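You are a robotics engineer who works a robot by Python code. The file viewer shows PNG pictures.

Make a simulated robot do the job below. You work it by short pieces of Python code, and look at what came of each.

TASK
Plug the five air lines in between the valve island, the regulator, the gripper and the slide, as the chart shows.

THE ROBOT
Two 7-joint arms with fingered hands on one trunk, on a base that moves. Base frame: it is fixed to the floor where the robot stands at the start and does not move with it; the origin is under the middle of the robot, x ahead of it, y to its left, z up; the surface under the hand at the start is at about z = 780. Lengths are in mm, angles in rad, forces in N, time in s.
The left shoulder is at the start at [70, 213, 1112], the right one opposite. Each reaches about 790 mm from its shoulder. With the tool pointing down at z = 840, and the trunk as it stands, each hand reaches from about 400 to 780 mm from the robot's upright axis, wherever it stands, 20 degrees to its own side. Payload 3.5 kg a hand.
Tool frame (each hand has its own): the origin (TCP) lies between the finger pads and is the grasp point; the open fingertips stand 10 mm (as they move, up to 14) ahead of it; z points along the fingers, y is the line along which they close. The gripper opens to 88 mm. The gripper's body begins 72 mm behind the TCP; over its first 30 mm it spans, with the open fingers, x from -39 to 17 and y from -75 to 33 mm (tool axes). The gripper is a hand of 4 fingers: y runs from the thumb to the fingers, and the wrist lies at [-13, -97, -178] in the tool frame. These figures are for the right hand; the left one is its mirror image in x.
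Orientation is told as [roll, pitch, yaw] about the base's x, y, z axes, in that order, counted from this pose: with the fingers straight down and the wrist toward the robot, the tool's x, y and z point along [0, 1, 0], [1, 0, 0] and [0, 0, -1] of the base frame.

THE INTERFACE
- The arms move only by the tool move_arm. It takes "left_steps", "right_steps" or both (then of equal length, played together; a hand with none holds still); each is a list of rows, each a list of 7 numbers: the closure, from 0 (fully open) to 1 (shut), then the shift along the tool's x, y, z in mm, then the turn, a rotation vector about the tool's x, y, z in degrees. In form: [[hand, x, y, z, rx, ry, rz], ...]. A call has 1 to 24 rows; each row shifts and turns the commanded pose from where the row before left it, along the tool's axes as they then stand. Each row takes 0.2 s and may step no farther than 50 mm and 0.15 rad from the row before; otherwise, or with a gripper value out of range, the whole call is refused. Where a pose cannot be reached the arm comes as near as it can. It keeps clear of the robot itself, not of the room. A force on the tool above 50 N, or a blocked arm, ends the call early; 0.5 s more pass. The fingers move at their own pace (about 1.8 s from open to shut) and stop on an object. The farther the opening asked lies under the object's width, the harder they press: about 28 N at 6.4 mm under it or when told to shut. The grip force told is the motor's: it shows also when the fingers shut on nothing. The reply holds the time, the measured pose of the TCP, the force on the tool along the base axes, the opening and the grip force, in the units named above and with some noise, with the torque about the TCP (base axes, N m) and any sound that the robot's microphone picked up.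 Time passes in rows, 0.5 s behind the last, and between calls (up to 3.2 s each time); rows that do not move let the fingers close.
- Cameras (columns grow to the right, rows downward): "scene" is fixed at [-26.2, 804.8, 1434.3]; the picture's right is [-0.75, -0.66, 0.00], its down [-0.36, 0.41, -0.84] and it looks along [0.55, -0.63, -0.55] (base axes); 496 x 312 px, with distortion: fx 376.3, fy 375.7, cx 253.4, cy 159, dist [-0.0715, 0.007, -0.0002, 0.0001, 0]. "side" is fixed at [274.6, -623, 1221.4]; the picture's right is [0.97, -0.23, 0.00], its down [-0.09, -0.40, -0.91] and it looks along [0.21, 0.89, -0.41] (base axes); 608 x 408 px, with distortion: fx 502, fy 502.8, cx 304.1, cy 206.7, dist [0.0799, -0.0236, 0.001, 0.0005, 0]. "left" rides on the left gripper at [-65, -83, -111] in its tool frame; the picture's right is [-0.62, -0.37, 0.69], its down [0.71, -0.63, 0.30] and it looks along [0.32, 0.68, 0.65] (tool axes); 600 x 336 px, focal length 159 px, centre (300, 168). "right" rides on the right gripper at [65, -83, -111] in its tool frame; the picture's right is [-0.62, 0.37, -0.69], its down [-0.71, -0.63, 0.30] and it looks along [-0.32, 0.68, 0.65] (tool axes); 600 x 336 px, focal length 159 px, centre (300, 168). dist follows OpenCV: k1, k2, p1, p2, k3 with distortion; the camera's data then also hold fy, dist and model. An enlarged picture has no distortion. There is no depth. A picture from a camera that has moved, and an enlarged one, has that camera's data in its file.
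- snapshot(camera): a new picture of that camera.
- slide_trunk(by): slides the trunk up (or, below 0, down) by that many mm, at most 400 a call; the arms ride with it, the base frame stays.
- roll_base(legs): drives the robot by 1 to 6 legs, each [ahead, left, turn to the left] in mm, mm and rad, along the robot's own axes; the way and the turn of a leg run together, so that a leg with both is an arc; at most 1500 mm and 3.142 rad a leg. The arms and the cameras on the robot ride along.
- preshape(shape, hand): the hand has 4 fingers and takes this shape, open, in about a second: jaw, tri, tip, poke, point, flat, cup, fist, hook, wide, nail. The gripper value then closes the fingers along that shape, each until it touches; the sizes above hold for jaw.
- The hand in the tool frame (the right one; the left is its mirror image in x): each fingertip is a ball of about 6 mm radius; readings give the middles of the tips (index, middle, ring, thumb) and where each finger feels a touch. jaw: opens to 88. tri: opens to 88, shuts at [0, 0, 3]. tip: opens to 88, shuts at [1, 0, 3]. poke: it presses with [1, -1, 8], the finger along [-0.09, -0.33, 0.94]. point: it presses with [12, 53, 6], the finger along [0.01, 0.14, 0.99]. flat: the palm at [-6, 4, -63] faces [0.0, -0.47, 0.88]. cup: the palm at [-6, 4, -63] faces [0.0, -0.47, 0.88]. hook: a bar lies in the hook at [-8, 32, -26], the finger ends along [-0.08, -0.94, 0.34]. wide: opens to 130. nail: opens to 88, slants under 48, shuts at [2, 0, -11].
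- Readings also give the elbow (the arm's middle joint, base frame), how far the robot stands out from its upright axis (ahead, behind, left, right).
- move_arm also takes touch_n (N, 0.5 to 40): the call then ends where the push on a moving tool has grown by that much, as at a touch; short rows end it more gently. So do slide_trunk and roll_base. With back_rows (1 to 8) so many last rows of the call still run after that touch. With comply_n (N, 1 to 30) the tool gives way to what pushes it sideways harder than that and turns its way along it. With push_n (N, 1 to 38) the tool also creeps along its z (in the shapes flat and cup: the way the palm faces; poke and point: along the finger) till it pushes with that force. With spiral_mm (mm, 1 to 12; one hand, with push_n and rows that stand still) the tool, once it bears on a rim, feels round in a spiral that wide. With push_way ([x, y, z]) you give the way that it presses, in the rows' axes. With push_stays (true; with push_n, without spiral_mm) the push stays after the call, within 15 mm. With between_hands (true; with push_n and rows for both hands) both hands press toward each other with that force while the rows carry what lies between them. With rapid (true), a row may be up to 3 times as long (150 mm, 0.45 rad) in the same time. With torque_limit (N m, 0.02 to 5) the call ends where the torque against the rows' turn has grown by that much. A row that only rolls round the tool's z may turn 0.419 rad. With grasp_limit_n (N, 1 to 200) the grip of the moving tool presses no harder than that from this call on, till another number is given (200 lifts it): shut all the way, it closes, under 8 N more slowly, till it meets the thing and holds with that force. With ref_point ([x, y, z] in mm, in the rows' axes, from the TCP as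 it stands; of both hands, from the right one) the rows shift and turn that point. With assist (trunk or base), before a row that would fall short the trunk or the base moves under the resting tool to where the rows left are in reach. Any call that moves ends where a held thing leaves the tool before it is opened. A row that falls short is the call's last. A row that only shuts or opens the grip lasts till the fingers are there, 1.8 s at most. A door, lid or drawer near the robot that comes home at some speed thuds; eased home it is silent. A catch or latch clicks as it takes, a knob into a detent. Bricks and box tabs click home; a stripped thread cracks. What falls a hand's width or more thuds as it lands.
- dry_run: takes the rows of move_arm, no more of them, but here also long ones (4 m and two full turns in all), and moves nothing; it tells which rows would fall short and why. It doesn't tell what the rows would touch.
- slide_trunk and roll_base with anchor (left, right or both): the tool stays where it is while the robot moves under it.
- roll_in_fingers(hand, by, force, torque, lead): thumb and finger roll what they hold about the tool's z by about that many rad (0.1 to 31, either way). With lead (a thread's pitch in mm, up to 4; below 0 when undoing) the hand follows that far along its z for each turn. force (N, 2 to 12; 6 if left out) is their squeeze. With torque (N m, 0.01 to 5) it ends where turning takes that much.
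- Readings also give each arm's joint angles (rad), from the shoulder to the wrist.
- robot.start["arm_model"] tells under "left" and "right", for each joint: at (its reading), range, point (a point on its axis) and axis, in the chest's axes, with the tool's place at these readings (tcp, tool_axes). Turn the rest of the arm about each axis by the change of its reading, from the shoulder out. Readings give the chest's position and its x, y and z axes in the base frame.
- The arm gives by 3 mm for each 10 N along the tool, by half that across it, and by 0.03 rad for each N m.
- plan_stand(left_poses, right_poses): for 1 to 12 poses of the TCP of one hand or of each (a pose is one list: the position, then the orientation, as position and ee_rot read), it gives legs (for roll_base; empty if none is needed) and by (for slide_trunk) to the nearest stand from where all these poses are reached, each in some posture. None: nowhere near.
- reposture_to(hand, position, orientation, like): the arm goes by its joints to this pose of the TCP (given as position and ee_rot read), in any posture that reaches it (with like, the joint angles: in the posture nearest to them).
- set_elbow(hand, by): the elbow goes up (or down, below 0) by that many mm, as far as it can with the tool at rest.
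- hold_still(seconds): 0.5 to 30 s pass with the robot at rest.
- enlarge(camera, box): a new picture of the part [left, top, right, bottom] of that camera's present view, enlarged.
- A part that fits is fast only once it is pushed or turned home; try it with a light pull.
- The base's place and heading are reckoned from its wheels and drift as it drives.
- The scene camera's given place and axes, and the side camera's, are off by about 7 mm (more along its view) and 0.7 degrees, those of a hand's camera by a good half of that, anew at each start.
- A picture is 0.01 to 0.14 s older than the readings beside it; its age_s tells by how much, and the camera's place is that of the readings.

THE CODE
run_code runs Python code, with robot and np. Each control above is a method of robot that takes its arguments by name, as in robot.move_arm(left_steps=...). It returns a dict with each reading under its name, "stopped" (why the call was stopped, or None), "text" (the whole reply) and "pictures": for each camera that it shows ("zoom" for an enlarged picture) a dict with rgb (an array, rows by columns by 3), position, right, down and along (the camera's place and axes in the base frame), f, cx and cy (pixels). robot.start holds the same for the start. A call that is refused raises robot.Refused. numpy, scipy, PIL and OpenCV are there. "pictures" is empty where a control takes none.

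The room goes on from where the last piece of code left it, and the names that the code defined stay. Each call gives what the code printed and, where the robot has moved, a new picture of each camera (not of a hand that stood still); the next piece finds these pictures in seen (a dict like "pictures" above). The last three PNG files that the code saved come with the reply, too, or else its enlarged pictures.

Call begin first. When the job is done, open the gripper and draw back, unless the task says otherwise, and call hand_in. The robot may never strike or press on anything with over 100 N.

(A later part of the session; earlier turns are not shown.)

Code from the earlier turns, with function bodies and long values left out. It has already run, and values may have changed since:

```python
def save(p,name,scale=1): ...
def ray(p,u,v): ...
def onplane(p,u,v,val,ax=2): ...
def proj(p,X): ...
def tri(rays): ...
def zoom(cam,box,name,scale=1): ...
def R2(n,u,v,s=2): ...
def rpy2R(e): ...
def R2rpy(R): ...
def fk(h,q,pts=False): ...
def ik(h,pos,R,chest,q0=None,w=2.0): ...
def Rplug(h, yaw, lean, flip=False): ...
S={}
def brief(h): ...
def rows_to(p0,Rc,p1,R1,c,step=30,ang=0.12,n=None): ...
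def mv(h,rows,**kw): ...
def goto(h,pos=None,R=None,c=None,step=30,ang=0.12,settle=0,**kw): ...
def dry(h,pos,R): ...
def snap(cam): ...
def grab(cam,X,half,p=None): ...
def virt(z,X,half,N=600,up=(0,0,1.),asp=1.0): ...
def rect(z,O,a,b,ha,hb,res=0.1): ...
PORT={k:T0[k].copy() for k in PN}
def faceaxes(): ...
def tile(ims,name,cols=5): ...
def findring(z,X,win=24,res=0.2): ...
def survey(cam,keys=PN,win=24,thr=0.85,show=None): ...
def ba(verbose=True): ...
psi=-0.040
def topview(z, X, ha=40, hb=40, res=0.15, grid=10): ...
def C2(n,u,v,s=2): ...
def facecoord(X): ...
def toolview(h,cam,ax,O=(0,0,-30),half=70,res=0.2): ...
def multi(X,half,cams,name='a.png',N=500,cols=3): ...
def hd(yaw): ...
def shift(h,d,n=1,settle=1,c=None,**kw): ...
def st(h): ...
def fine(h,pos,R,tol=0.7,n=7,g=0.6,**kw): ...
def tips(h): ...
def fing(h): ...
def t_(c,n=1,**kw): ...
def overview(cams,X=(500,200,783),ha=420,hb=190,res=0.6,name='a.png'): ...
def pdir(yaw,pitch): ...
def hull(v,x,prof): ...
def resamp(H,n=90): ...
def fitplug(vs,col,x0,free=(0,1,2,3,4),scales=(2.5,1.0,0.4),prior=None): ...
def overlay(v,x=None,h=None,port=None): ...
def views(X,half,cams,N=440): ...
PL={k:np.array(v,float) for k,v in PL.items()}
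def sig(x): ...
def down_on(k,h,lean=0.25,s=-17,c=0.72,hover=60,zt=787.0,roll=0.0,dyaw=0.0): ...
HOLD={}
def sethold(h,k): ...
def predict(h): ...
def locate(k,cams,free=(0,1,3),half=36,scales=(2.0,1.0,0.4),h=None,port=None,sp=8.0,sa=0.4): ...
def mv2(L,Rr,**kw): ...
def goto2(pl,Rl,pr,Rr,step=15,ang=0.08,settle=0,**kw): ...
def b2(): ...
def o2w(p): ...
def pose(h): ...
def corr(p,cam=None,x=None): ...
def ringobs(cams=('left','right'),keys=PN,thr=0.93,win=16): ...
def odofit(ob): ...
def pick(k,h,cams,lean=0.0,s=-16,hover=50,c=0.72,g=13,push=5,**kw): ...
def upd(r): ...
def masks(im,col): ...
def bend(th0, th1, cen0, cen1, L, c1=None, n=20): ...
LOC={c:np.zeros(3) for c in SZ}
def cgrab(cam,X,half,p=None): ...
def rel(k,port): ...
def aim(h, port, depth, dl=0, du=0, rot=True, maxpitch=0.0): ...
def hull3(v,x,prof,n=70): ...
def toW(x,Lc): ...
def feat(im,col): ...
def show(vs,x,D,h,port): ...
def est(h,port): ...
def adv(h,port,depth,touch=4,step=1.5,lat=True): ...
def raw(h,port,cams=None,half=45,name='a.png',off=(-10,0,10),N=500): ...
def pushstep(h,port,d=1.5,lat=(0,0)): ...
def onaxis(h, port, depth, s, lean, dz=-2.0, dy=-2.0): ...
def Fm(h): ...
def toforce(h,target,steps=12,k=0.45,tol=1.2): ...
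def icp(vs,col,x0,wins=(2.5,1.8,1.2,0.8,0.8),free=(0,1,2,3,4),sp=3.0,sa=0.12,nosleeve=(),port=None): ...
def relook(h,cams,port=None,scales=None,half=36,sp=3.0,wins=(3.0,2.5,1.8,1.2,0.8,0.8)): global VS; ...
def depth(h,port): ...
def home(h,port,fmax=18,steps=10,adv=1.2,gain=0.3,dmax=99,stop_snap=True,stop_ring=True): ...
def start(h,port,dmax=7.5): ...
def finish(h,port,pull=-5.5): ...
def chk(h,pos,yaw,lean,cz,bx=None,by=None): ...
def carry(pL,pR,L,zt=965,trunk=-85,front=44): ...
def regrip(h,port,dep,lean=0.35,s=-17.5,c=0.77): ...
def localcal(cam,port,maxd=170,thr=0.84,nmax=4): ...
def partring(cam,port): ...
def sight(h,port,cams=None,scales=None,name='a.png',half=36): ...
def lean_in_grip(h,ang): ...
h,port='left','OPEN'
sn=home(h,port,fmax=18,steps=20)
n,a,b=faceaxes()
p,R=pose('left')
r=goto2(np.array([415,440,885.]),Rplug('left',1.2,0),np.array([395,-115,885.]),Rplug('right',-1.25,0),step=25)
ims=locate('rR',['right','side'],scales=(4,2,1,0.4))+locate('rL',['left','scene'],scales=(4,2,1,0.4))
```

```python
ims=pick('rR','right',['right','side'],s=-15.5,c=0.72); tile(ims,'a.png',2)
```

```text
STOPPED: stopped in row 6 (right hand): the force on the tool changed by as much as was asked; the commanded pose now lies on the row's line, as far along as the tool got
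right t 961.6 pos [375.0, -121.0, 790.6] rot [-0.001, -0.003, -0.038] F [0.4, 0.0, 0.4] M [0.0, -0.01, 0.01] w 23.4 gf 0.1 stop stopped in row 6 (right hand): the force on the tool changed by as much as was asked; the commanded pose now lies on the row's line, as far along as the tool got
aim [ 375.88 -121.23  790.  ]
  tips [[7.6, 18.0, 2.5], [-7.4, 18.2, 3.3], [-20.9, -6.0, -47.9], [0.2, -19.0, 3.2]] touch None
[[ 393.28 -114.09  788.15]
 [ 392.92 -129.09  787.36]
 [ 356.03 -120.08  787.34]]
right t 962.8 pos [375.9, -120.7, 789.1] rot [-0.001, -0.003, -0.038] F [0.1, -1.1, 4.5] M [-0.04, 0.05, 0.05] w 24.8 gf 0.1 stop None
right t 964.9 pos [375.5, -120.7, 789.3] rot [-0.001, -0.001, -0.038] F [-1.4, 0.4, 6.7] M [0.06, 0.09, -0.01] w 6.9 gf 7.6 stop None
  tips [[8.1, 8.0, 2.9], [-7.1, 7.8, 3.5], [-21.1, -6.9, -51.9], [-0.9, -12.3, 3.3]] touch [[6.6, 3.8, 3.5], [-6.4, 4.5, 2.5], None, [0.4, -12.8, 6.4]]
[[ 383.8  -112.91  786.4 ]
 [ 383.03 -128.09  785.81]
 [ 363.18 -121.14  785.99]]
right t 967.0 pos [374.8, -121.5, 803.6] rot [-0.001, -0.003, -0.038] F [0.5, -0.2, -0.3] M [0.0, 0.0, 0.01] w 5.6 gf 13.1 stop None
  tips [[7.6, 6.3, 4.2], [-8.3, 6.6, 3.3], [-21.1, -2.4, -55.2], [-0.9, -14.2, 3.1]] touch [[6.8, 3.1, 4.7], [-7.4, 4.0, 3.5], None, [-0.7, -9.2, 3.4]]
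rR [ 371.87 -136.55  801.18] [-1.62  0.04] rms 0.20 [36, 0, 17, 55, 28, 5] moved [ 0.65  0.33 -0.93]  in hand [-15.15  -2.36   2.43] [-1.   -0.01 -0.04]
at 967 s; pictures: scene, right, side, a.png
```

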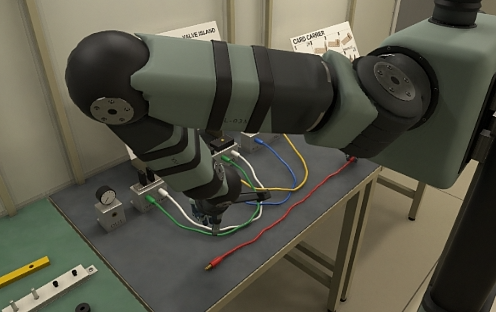

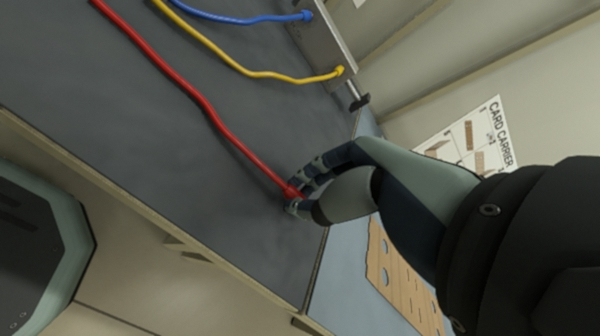

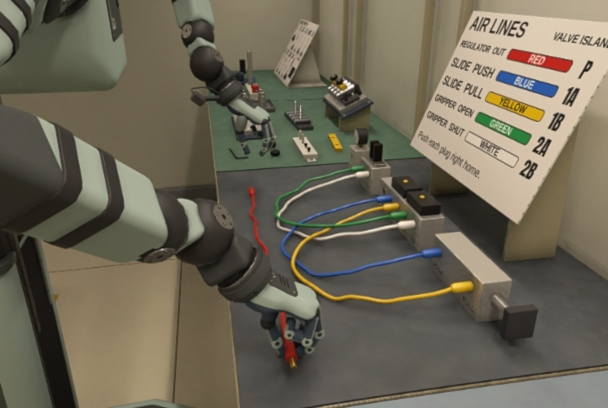

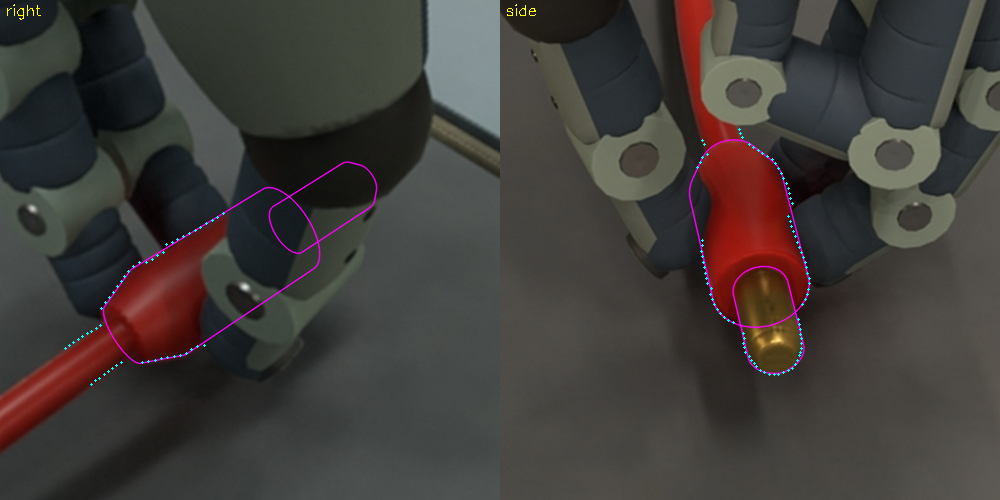

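```python
im0=locate('rL',['left','scene'],scales=(2,1,0.4))
ims=pick('rL','left',['left','scene'],s=-15.5,c=0.72); tile(im0+ims,'a.png',2)
```

```text
rL [402.72 458.09 787.  ] [1.52 0.  ] score 1.02
STOPPED: stopped in row 7 (left hand): the force on the tool changed by as much as was asked; the commanded pose now lies on the row's line, as far along as the tool got
left t 975.7 pos [399.8, 442.9, 789.6] rot [0.002, 0.002, -0.055] F [0.5, 1.1, 1.8] M [-0.04, 0.0, 0.0] w 24.4 gf 0.1 stop stopped in row 7 (left hand): the force on the tool changed by as much as was asked; the commanded pose now lies on the row's line, as far along as the tool got
aim [401.89 442.61 790.  ]
  tips [[-7.0, 17.9, 3.3], [7.1, 18.3, 2.3], [21.3, -5.5, -46.3], [0.0, -19.1, 2.3]] touch [[-10.5, 20.0, 9.5], None, None, [-2.9, -21.6, 10.2]]
[[417.28 434.93 786.25]
 [418.46 448.99 787.28]
 [380.72 443.95 787.34]]
left t 976.9 pos [399.8, 442.8, 789.5] rot [-0.001, 0.001, -0.051] F [-0.1, 1.4, 3.8] M [-0.01, -0.02, -0.01] w 25.2 gf 0.1 stop None
left t 979.0 pos [400.6, 441.6, 791.0] rot [0.001, 0.0, -0.054] F [-1.0, -0.4, 3.8] M [-0.01, 0.04, -0.05] w 5.1 gf 8.0 stop None
  tips [[-6.9, 7.5, 4.4], [8.3, 8.4, 3.4], [21.0, -5.9, -52.0], [0.9, -13.4, 2.8]] touch [[-7.7, 5.3, 5.4], [8.2, 4.1, 3.8], None, [0.3, -11.0, 5.2]]
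[[407.72 434.31 786.59]
 [409.44 449.44 787.61]
 [387.27 443.22 788.2 ]]
left t 981.1 pos [400.6, 442.2, 803.2] rot [0.002, 0.0, -0.052] F [0.2, -0.7, 0.1] M [-0.01, -0.02, -0.02] w 4.2 gf 13.2 stop None
  tips [[-8.1, 7.5, 3.7], [7.1, 7.5, 3.0], [20.4, -4.6, -55.0], [0.9, -13.4, 2.8]] touch [[-6.6, 2.9, 4.1], [7.2, 3.6, 2.8], None, [1.5, -9.5, 2.5]]
rL [398.97 458.24 800.55] [1.44 0.02] rms 0.19 [42, 0, 16, 42, 41, 0] moved [ 0.56  0.41 -1.18]  in hand [15.93 -2.46  2.68] [ 1.    0.08 -0.01]
at 981 s; pictures: scene, left, side, a.png
```

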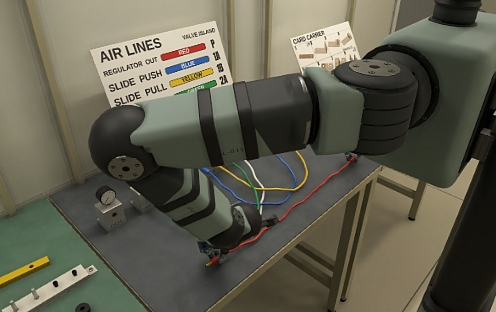

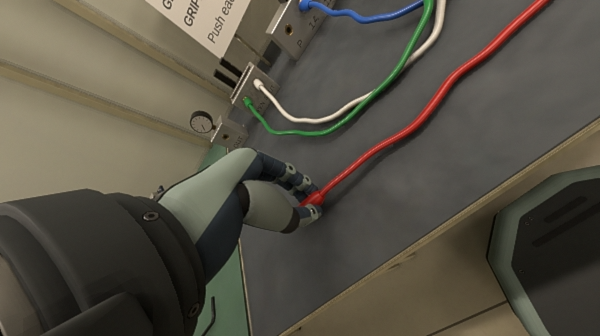

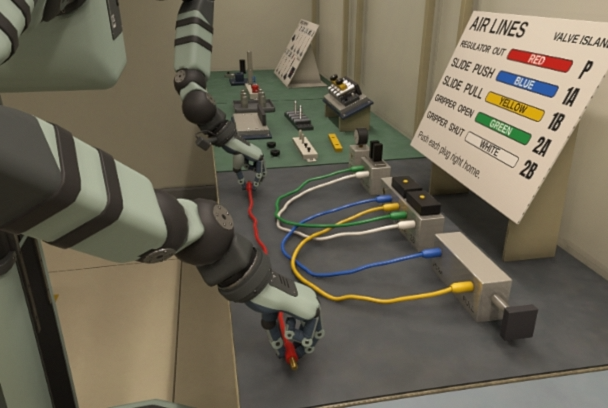

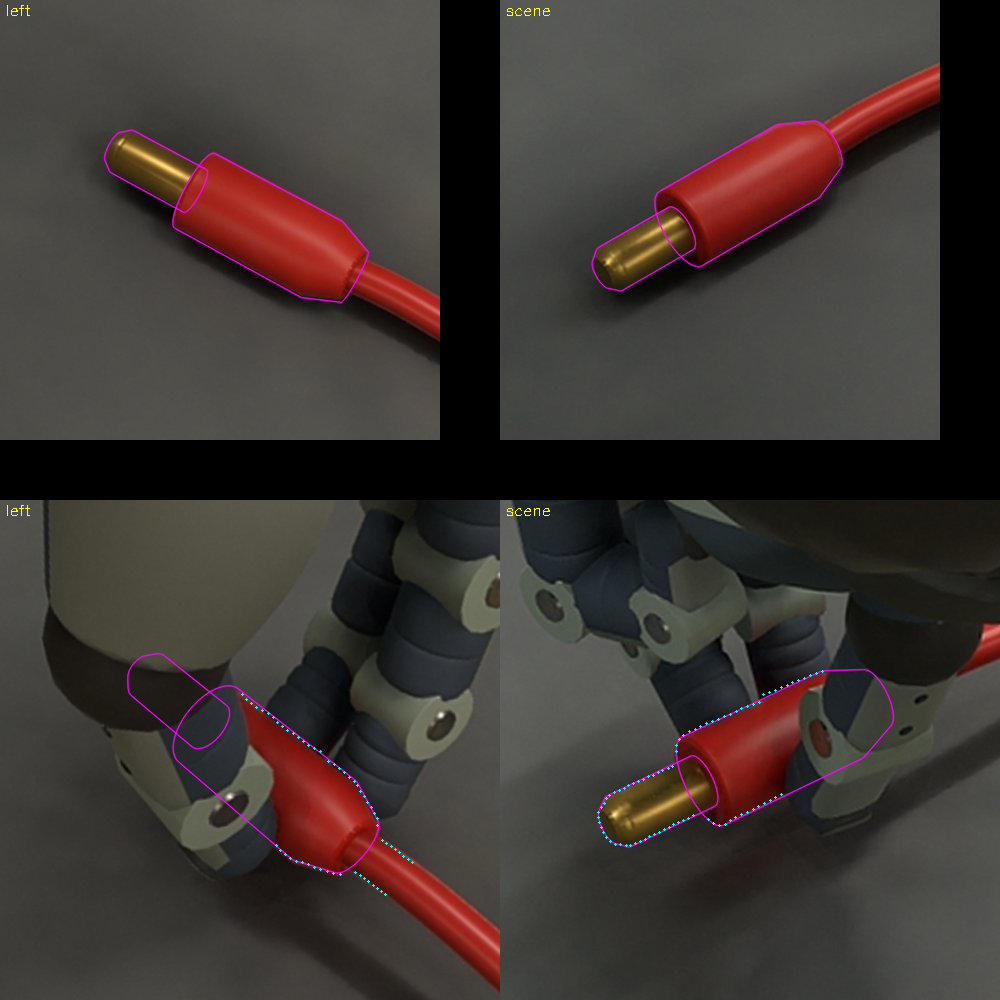

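```python
pl=pose('left')[0]; pr=pose('right')[0]; cen=(pl+pr)/2; u=(pl-pr)/np.linalg.norm(pl-pr); print(np.linalg.norm(pl-pr))
L=560; cen=np.array([cen[0]+5,cen[1],880])
r=goto2(cen+u*L/2,None,cen-u*L/2,None,step=7,settle=1); b2(); fing('left'); fing('right')
print(S['text'])
```

```text
564.2902533271331
left t 983.6 pos [405.5, 438.9, 880.6] rot [0.0, 0.0, -0.055] F [0.3, 0.3, -0.6] M [-0.02, 0.01, 0.0] w 4.1 gf 13.5 stop None
right t 983.6 pos [381.3, -119.2, 881.1] rot [-0.003, -0.003, -0.038] F [-0.8, 1.4, 0.5] M [0.03, -0.01, 0.03] w 4.1 gf 13.2 stop None
  tips [[-8.1, 7.5, 3.7], [7.1, 7.5, 3.0], [20.4, -4.6, -55.0], [0.0, -12.6, 2.7]] touch [[-7.3, 4.6, 4.0], [7.0, 4.0, 3.2], None, [-0.6, -8.6, 2.9]]
  tips [[7.3, 7.3, 4.8], [-7.0, 7.0, 3.2], [-21.1, -2.4, -55.2], [-1.6, -12.9, 3.3]] touch [[7.3, 4.5, 4.3], [-6.7, 4.3, 2.9], None, [-0.2, -9.2, 3.0]]
time: 983.6
left_position: [405.5, 438.9, 880.6]
left_ee_rot: [0.0, 0.0, -0.055]
left_wrist_force: [0.3, 0.3, -0.6]
left_moment: [-0.02, 0.01, 0.0]
left_grip_width: 4.1
left_grasp_force: 13.5
left_shape: tri
left_fingertips: [[-8.1, 7.5, 3.7], [7.1, 7.5, 3.0], [20.4, -4.6, -55.0], [0.0, -12.6, 2.7]]
left_touch: [[-7.3, 4.6, 4.0], [7.0, 4.0, 3.2], -, [-0.6, -8.6, 2.9]]
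left_joint angles: [1.974, 0.958, 0.14, 2.443, -0.141, 0.981, -1.126]
left_elbow: [302.9, 647.3, 1283.4]
right_position: [381.3, -119.2, 881.1]
right_ee_rot: [-0.003, -0.003, -0.038]
right_wrist_force: [-0.8, 1.4, 0.5]
right_moment: [0.03, -0.01, 0.03]
right_grip_width: 4.1
right_grasp_force: 13.2
right_shape: tri
right_fingertips: [[7.3, 7.3, 4.8], [-7.0, 7.0, 3.2], [-21.1, -2.4, -55.2], [-1.6, -12.9, 3.3]]
right_touch: [[7.3, 4.5, 4.3], [-6.7, 4.3, 2.9], -, [-0.2, -9.2, 3.0]]
right_joint angles: [2.592, 1.374, -0.461, 2.428, -0.129, 0.806, -1.457]
right_elbow: [180.2, -308.4, 1268.2]
left joints allow a turn about the tool's z of: [3.142, 0.0]
right joints allow a turn about the tool's z of: [0.175, -3.142]
trunk travel left (down, up): [-807.0, 33.0]
robot x, y, heading: [62.4, 195.8, 0.004]
stands out: [383.0, 265.0, 529.0, 577.0]
chest position: [67.0, 197.6, 1243.4]
chest axes: [[1.0, -0.0003, -0.0019], [0.0003, 1.0, 0.0001], [0.0019, -0.0001, 1.0]]
at 984 s; pictures: scene, right, left, side
```

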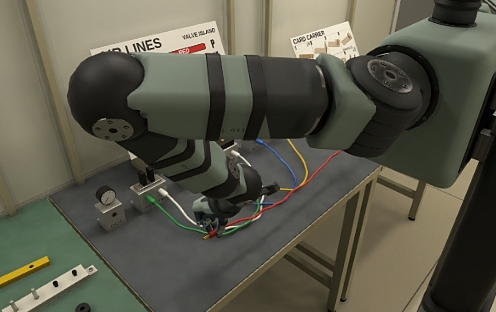

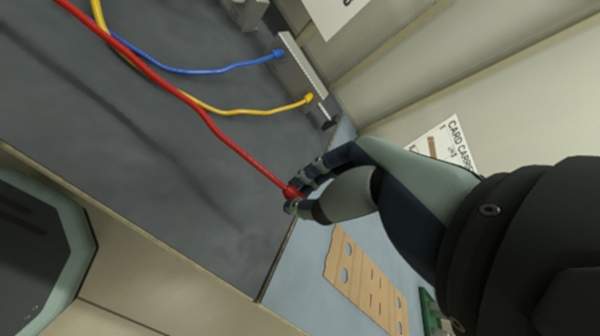

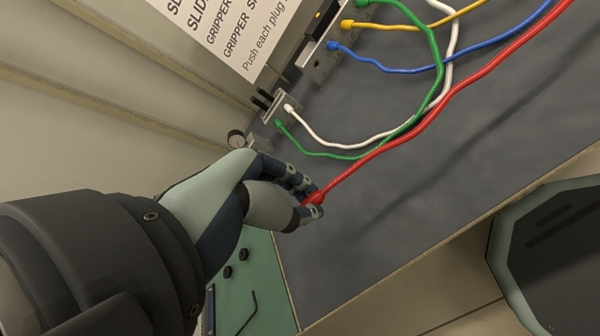

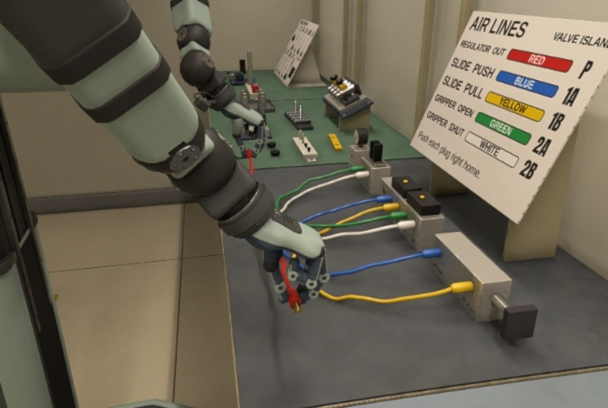

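```python
r=upd(robot.roll_base(legs=[[0,110,0]])); print(r['stopped'],S['robot x, y, heading'],S['chest position']); b2(); fing('left'); fing('right')
try:
    ob=ringobs(keys=['OUT','P'],thr=0.88); print([(c,k) for c,k,_ in ob])
    for c,k,(o,d) in ob:
        Lv=PORT[k]-o; print(c,k,Lv-(Lv@d)*d)
except Exception as e: print(e)
ims=relook('right',['right','side'])+relook('left',['left','scene']); tile(ims,'a.png',2)
```

```text
None [66.4, 302.7, 0.007] [67.1, 306.0, 1243.6]
left t 985.5 pos [404.3, 550.2, 881.3] rot [-0.001, 0.0, -0.052] F [0.6, 0.2, -1.0] M [0.0, -0.03, 0.02] w 4.7 gf 12.9 stop None
right t 985.5 pos [381.3, -6.6, 883.3] rot [-0.002, -0.001, -0.036] F [0.0, 0.3, -0.6] M [0.0, -0.03, -0.01] w 4.2 gf 12.6 stop None
  tips [[-7.3, 6.3, 3.9], [8.6, 7.6, 2.8], [20.4, -4.6, -55.0], [0.0, -12.6, 2.7]] touch [[-6.9, 3.6, 4.3], [9.1, 4.1, 2.5], None, [-0.3, -9.4, 2.5]]
  tips [[7.3, 7.3, 4.8], [-8.4, 7.4, 3.2], [-21.1, -2.4, -55.2], [-1.6, -12.9, 3.3]] touch [[7.8, 3.7, 3.7], [-7.4, 4.0, 3.2], None, [-1.1, -9.8, 2.5]]
left [('OUT', 0.98, [0.0, 1.0, -0.2]), ('P', 0.96, [0.1, 1.4, 0.0])]
right []
[('left', 'OUT'), ('left', 'P')]
left OUT [ 0.16 -0.97  0.1 ]
left P [-0.53 -1.13  0.24]
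rR [377.31 -26.7  881.1 ] [-1.75  0.23] rms 0.34 [35, 0, 20, 38, 4, 0] moved [-1.09 -5.05  0.2 ]  in hand [-20.23  -3.27   2.23] [-0.97 -0.13 -0.23]
rL [401.17 564.87 880.06] [1.53 0.06] rms 0.18 [40, 2, 18, 40, 42, 1] moved [-1.5  -1.36  1.45]  in hand [14.49 -3.89  1.23] [ 1.   -0.01 -0.06]
at 986 s; pictures: scene, right, left, side, a.png
```

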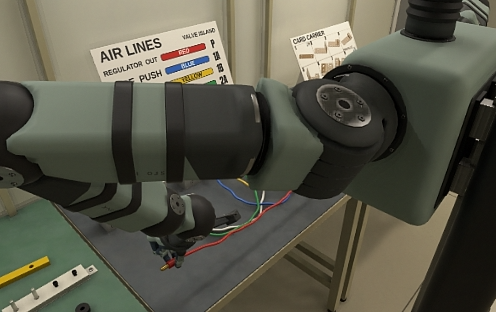

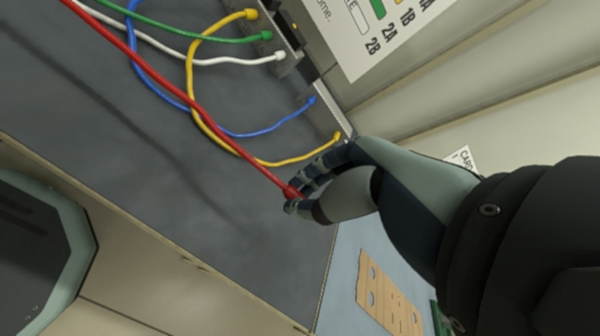

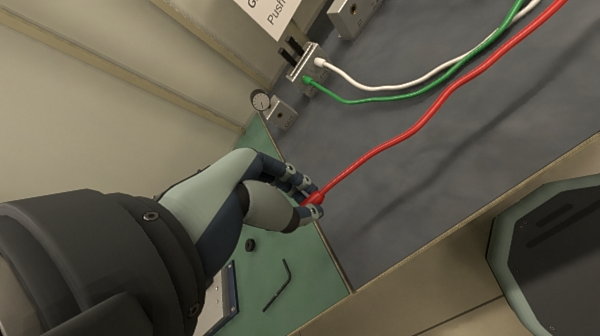

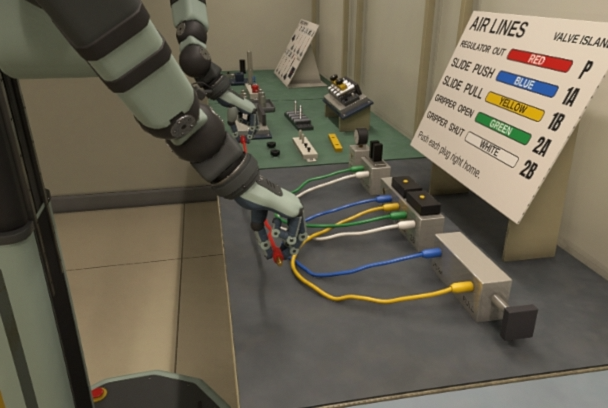

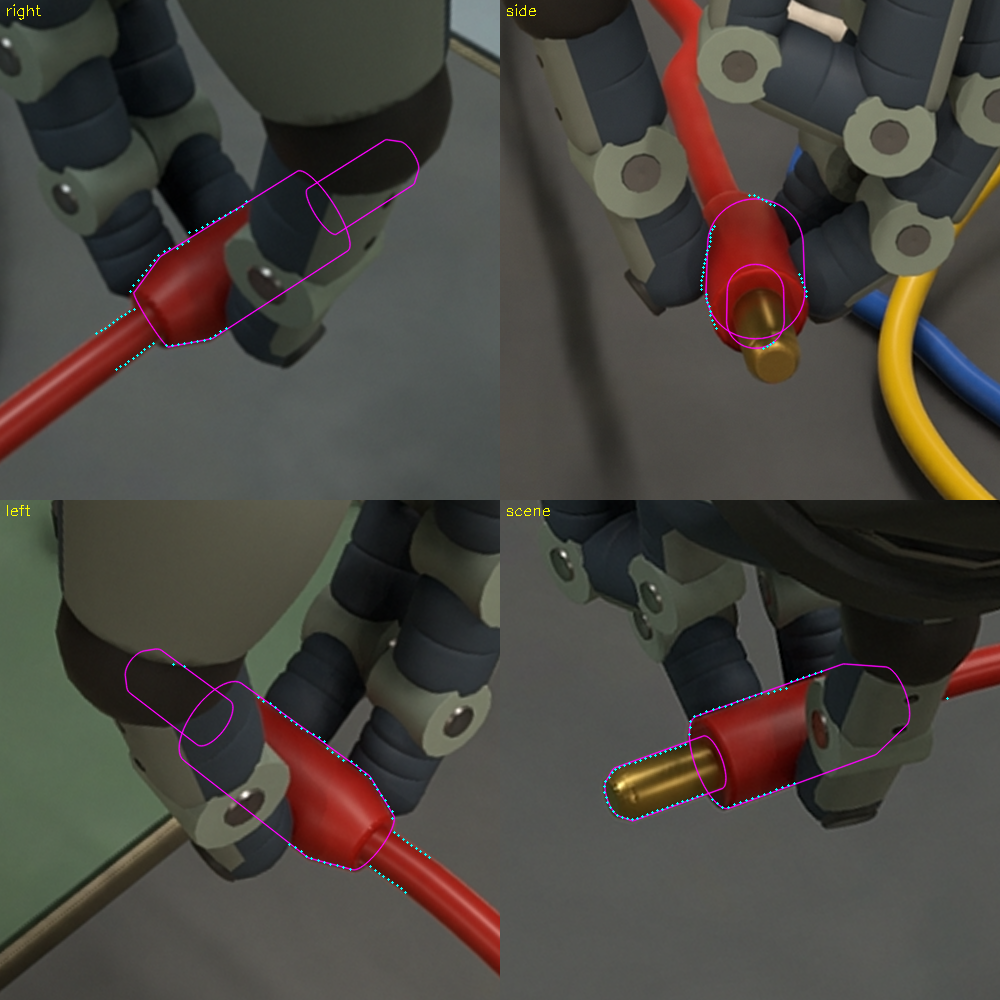

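```python
HOLD['right']=('rR',np.array([-15.15,-2.36,2.43]),np.array([-1.,-0.01,-0.04]))
G0=np.array([690,528,870.])
vs=multi(G0,75,['left','side','scene','right'],'a.png',N=600,cols=2)
for c,v in vs.items(): print(c,v['position'],proj(v,PORT['OUT']))
```

```text
left [ 315.43  483.44 1002.22] [288.94 500.99]
side [ 274.17 -613.68 1219.59] [220.28 480.79]
scene [ -35.62  824.04 1439.62] [330.9  490.62]
at 986 s; pictures: a.png
```

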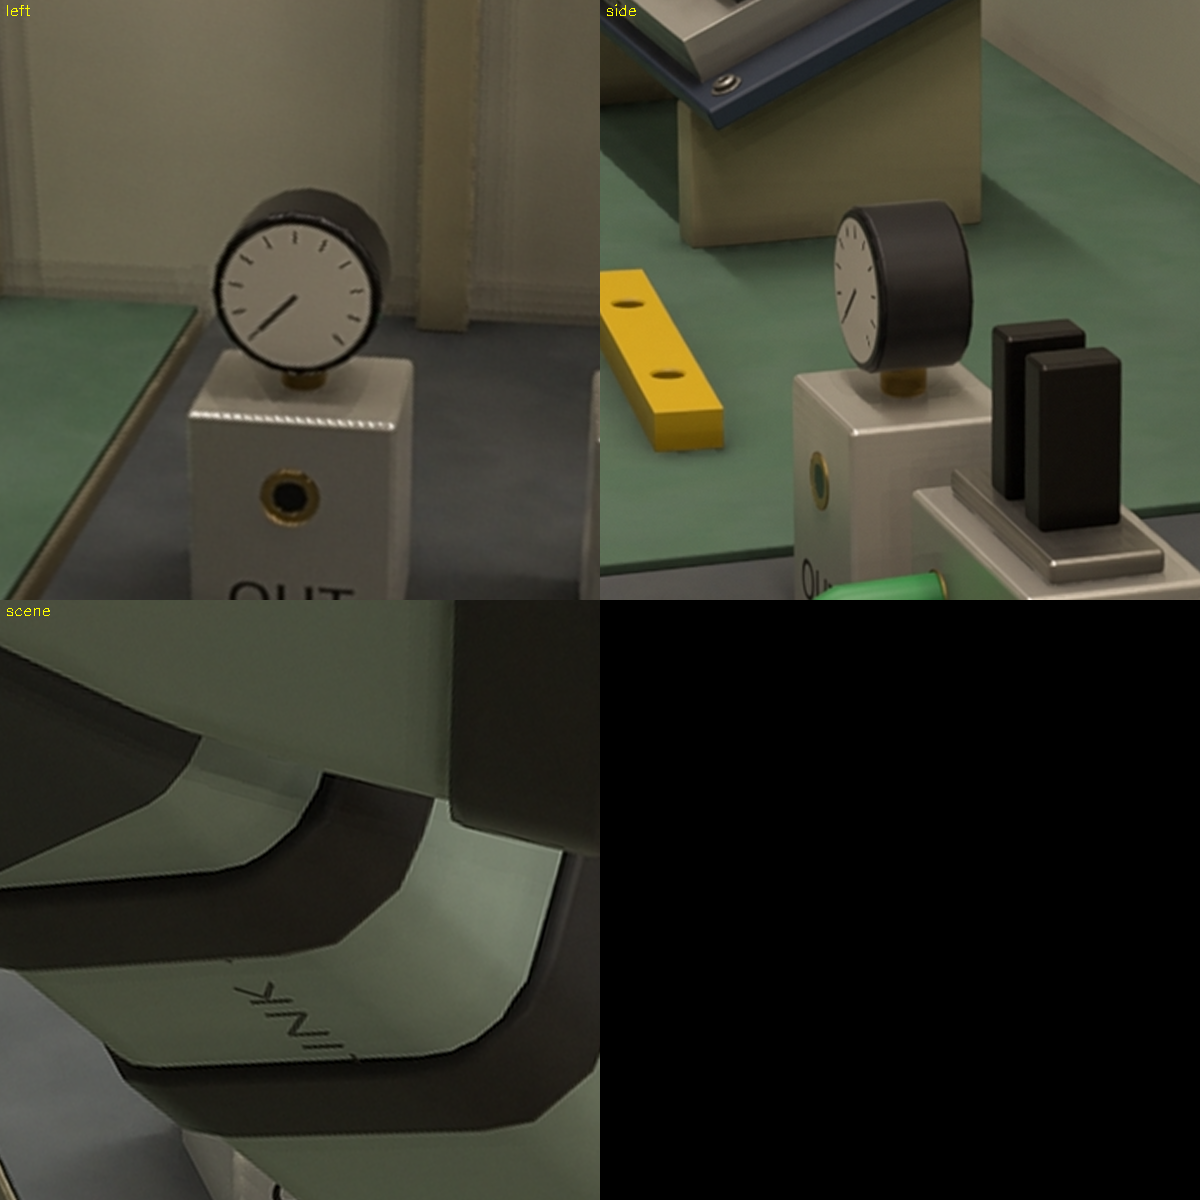

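```python
carry('OUT','P',L,front=46); fing('left'); fing('right')
sight('right','P',name='a.png'); sight('left','OUT',name='b.png')
```

```text
left t 996.3 pos [619.7, 526.6, 965.3] rot [0.005, 0.0, -1.602] F [-0.4, -1.0, -0.1] M [0.01, -0.05, -0.01] w 4.0 gf 13.5 stop None
right t 996.3 pos [611.6, 296.3, 967.8] rot [0.002, -0.001, 1.531] F [-0.2, -0.8, -0.2] M [0.01, 0.03, 0.01] w 4.7 gf 13.4 stop None
None [68.3, 306.3, 1155.7]
left t 1001.4 pos [619.8, 526.4, 827.1] rot [-0.001, -0.003, -1.621] F [-0.1, 0.7, -0.8] M [0.0, -0.02, -0.02] w 4.3 gf 13.0 stop None
right t 1001.4 pos [613.3, 293.2, 828.6] rot [0.001, -0.001, 1.587] F [1.0, -0.5, -0.1] M [0.0, -0.01, 0.0] w 4.6 gf 9.2 stop None
  tips [[-8.2, 6.3, 4.0], [7.1, 7.5, 2.3], [20.4, -4.6, -55.0], [-0.2, -13.0, 3.7]] touch [[-7.8, 3.3, 3.9], [7.4, 4.0, 3.2], None, [-0.4, -8.8, 3.6]]
  tips [[7.5, 6.3, 3.1], [-8.4, 7.7, 3.7], [-21.1, -2.4, -55.2], [-0.8, -12.8, 3.1]] touch [[6.7, 3.4, 3.1], [-8.0, 4.1, 2.8], None, [-1.1, -9.2, 3.1]]
  loc right [0. 0. 0.] []
    partial ring right (array([-0.12, -0.56, -0.54]), 49)
  loc side [ 0. -0.  0.] []
  loc left [-1.89 -0.66  0.13] [('P', 0.89, [-1.9, -0.7, 0.1])]
rR [629.36 291.2  824.52] [0.05 0.01] rms 0.20 [35, 0, 17, 36, 40, 15, 42, 19] moved [ 0.88  0.11 -1.63]  in hand [-16.03  -2.26   4.06] [-1.    0.03 -0.01]
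  rR tip vs P: depth -13.6 left 2.5 up -0.6  yaw 0.086 pitch 0.009
  loc left [0. 0. 0.] []
    partial ring left (array([-0.99, -0.73, -0.4 ]), 40)
  loc scene [-0.  0. -0.] []
  loc right [ 0.2  -0.35 -0.82] [('OUT', 0.85, [0.2, -0.4, -0.8])]
rL [634.58 527.75 824.57] [-0.08  0.03] rms 0.25 [39, 2, 17, 48, 15, 9, 42, 20] moved [ 0.11 -1.8  -1.27]  in hand [14.69 -2.1   2.51] [ 1.    0.03 -0.03]
  rL tip vs OUT: depth -18.2 left -2.4 up 0.3  yaw -0.038 pitch 0.032
at 1001 s; pictures: scene, right, left, side, c.png, a.png, b.png
```

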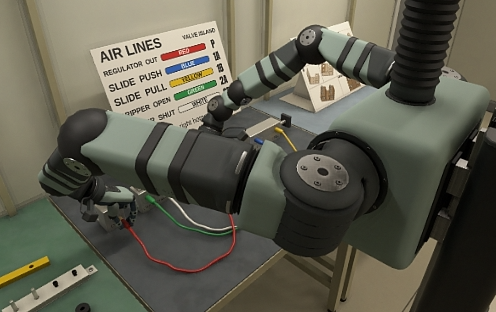

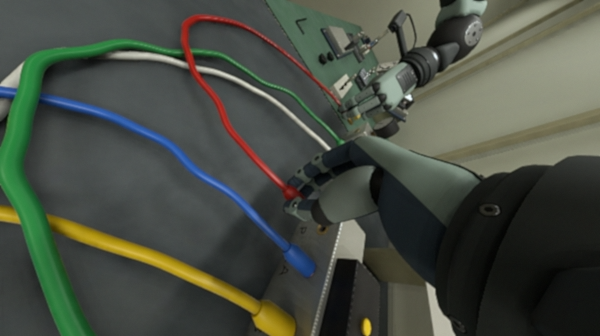

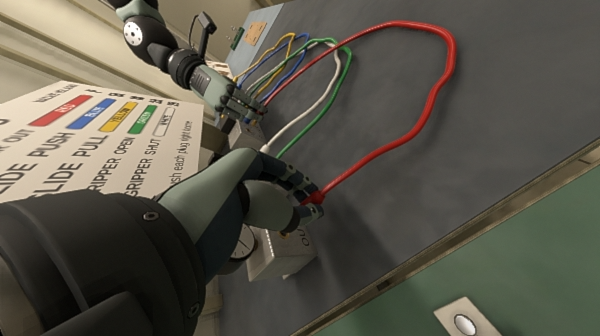

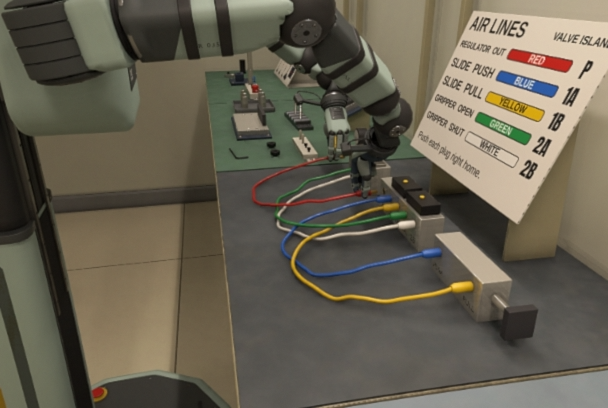

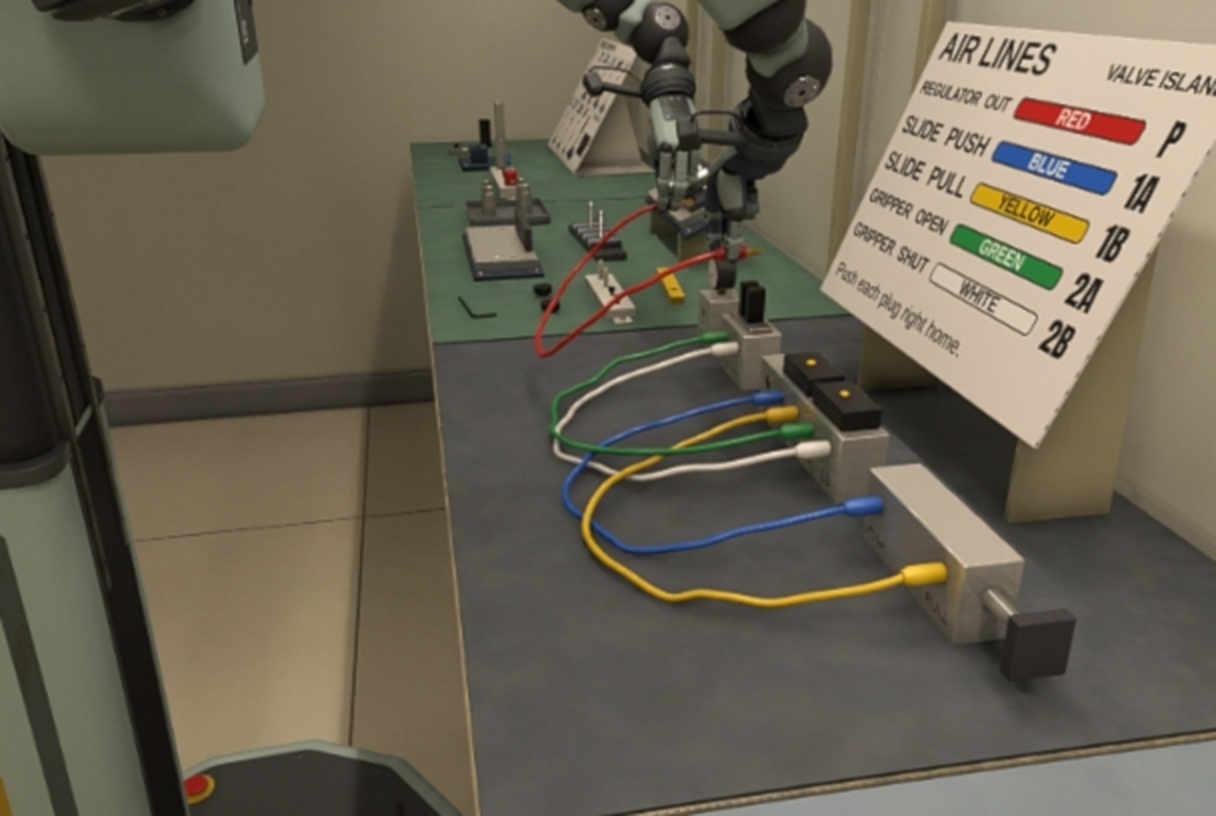

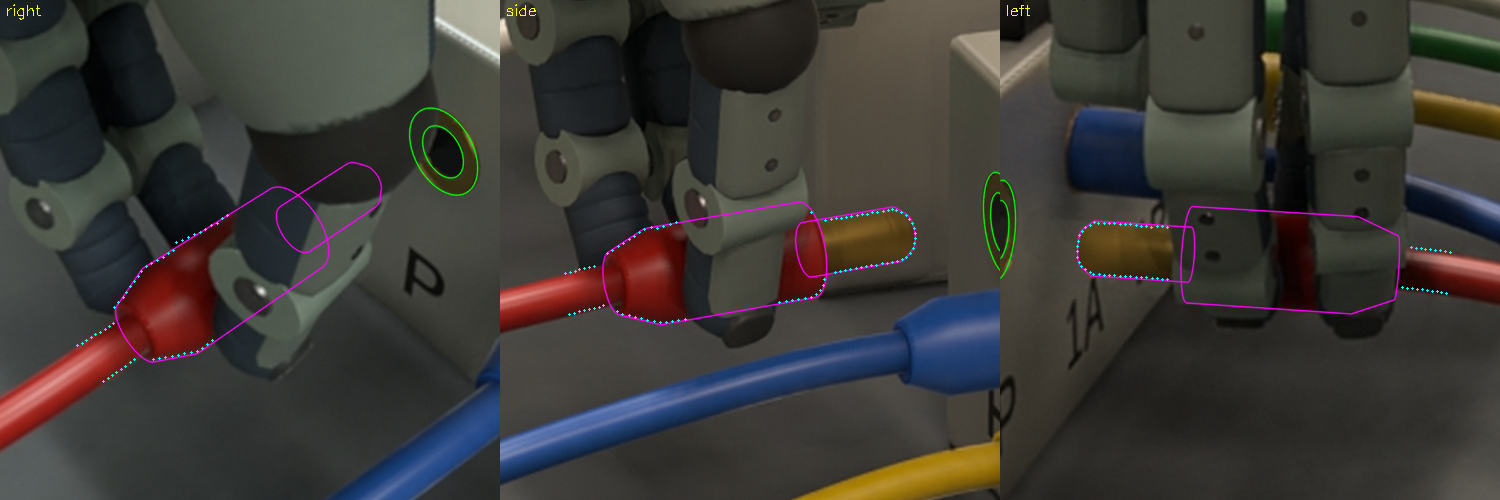

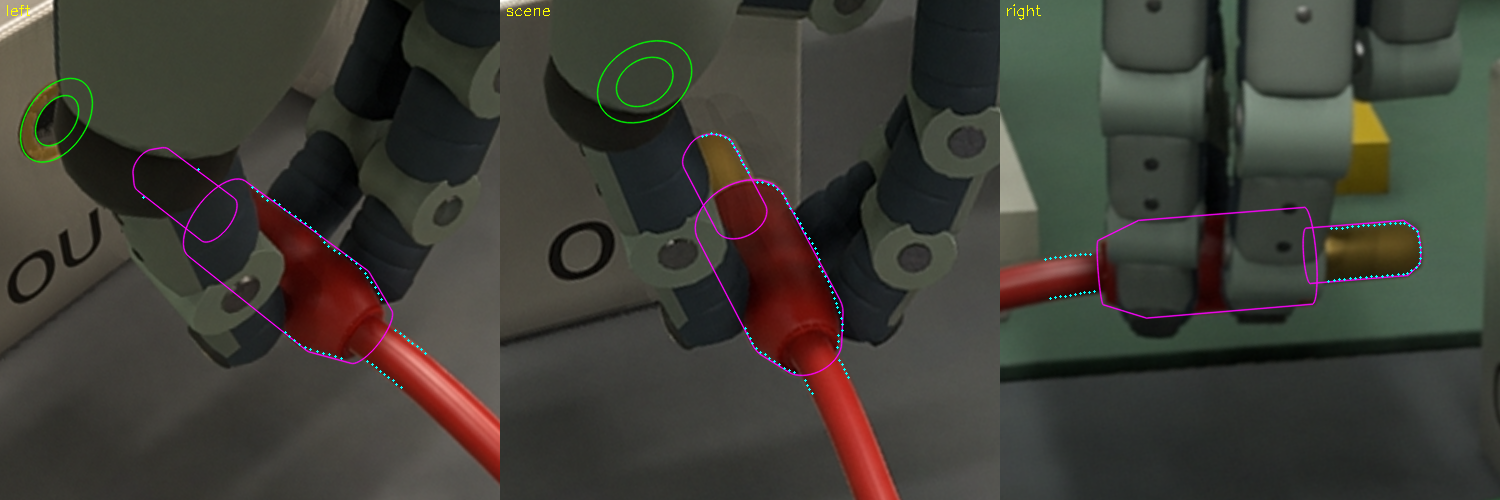

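```python
h,port='right','P'
p,R=aim(h,port,-5.5); goto(h,p,R,step=4,touch_n=3); fine(h,p,R,tol=0.6); brief(h); fing(h); sight(h,port)
```

```text
right t 1006.3 pos [621.9, 293.2, 829.0] rot [0.004, 0.0, 1.501] F [0.1, 0.1, -0.6] M [-0.01, 0.03, -0.02] w 5.6 gf 13.1 stop None
  tips [[6.7, 6.7, 2.9], [-7.7, 7.0, 3.4], [-21.1, -2.4, -55.2], [-1.2, -12.3, 2.6]] touch [[5.3, 2.9, 3.2], [-7.9, 4.5, 3.2], None, [-1.0, -9.4, 2.8]]
  loc right [0. 0. 0.] []
    partial ring right (array([ 0.06, -1.11, -0.71]), 24)
  loc side [ 0. -0.  0.] []
  loc left [-1.97 -0.63  0.01] [('P', 0.89, [-2.0, -0.6, 0.0])]
rR [638.08 289.45 825.25] [-0.08  0.02] rms 0.21 [35, 0, 17, 39, 43, 18, 31, 18] moved [ 0.37 -0.37  0.37]  in hand [-16.42  -2.61   3.69] [-1.   -0.01 -0.02]
  rR tip vs P: depth -4.8 left -0.8 up 0.3  yaw -0.036 pitch 0.020
at 1006 s; pictures: scene, right, side, a.png
```

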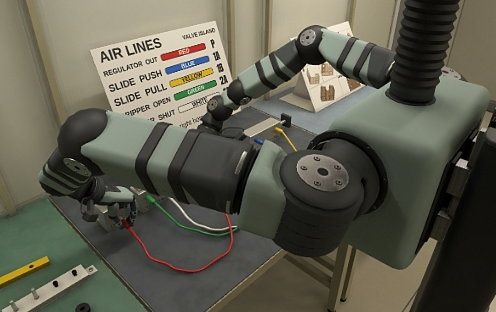

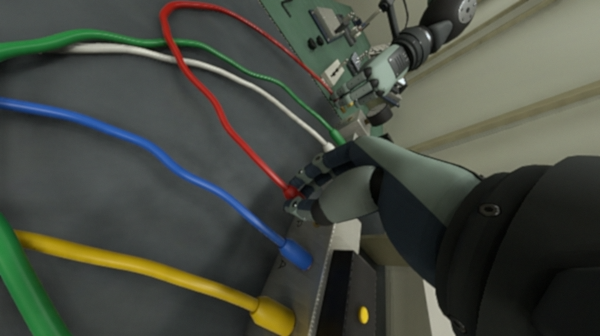

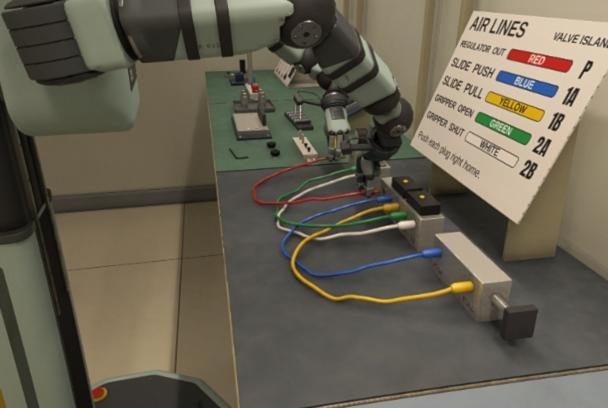

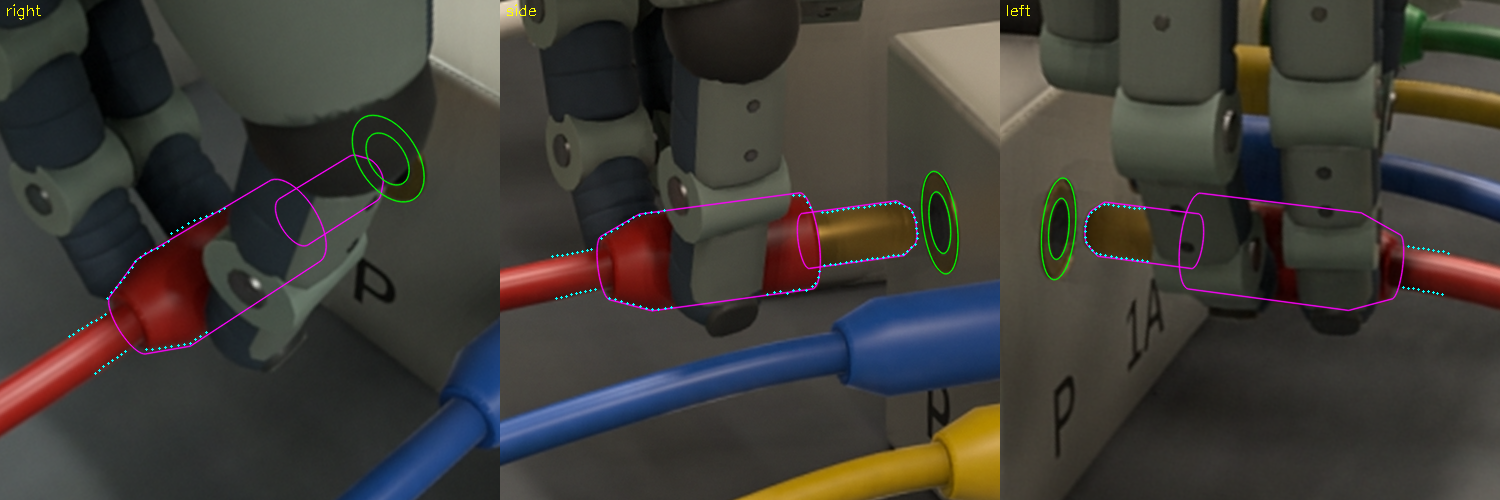

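```python
ok=start(h,port,dmax=8); fing(h); e=sight(h,port)
```

```text
rR tip vs P: depth -3.1 left 0.0 up 0.2  yaw -0.036 pitch 0.020
right t 1009.2 pos [629.6, 293.1, 828.4] rot [0.006, 0.0, 1.501] F [-0.3, -0.2, -0.1] M [0.01, 0.01, -0.02] w 5.8 gf 13.0 stop None
  rR tip vs P: depth 2.9 left -0.6 up -0.4  yaw -0.036 pitch 0.018
d 1.2 lat [-0.08 -0.32] -> F [ 1.2  0.2 -0.1] pos [630.2, 291.5, 827.5] depth 3.6 gf 13.4 w 4.6 ring None
d 1.2 lat [ 0. -0.] -> F [2.  0.6 0.2] pos [631.5, 292.5, 826.6] depth 4.8 gf 12.9 w 4.9 ring None
d 1.2 lat [0. 0.] -> F [ 2.2  0.7 -0. ] pos [631.2, 290.9, 827.2] depth 4.6 gf 13.2 w 5.0 ring None
d 1.2 lat [ 0. -0.] -> F [ 3.4  0.9 -0.1] pos [632.7, 292.2, 827.6] depth 6.1 gf 12.5 w 5.0 ring None
d 1.2 lat [ 0.27 -0.04] -> F [ 4.6  0.8 -0.2] pos [633.2, 293.1, 826.8] depth 6.5 gf 13.3 w 5.4 ring None
d 1.2 lat [ 0. -0.] -> F [ 3.2  1.2 -0. ] pos [636.3, 292.8, 827.8] depth 9.6 gf 12.6 w 5.2 ring None
  tips [[8.5, 7.0, 2.5], [-8.6, 7.7, 2.9], [-21.1, -2.4, -55.2], [-0.8, -11.6, 1.9]] touch [[7.6, 4.4, 3.1], [-8.7, 3.6, 3.3], None, [-1.4, -10.0, 2.5]]
  loc right [0. 0. 0.] []
  loc side [ 0. -0.  0.] []
  loc left [0. 0. 0.] []
    partial ring left (array([-1.79, -0.56, -0.03]), 24)
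rR [653.23 292.93 823.17] [ 0.04 -0.  ] rms 0.21 [38, 0, 16, 37, 5, 15, 1, 18] moved [ 0.74  3.9  -0.9 ]  in hand [-16.89   1.33   4.58] [-0.99  0.11 -0.  ]
  rR tip vs P: depth 10.2 left 5.1 up -2.1  yaw 0.078 pitch -0.003
at 1015 s; pictures: scene, right, side, a.png
```

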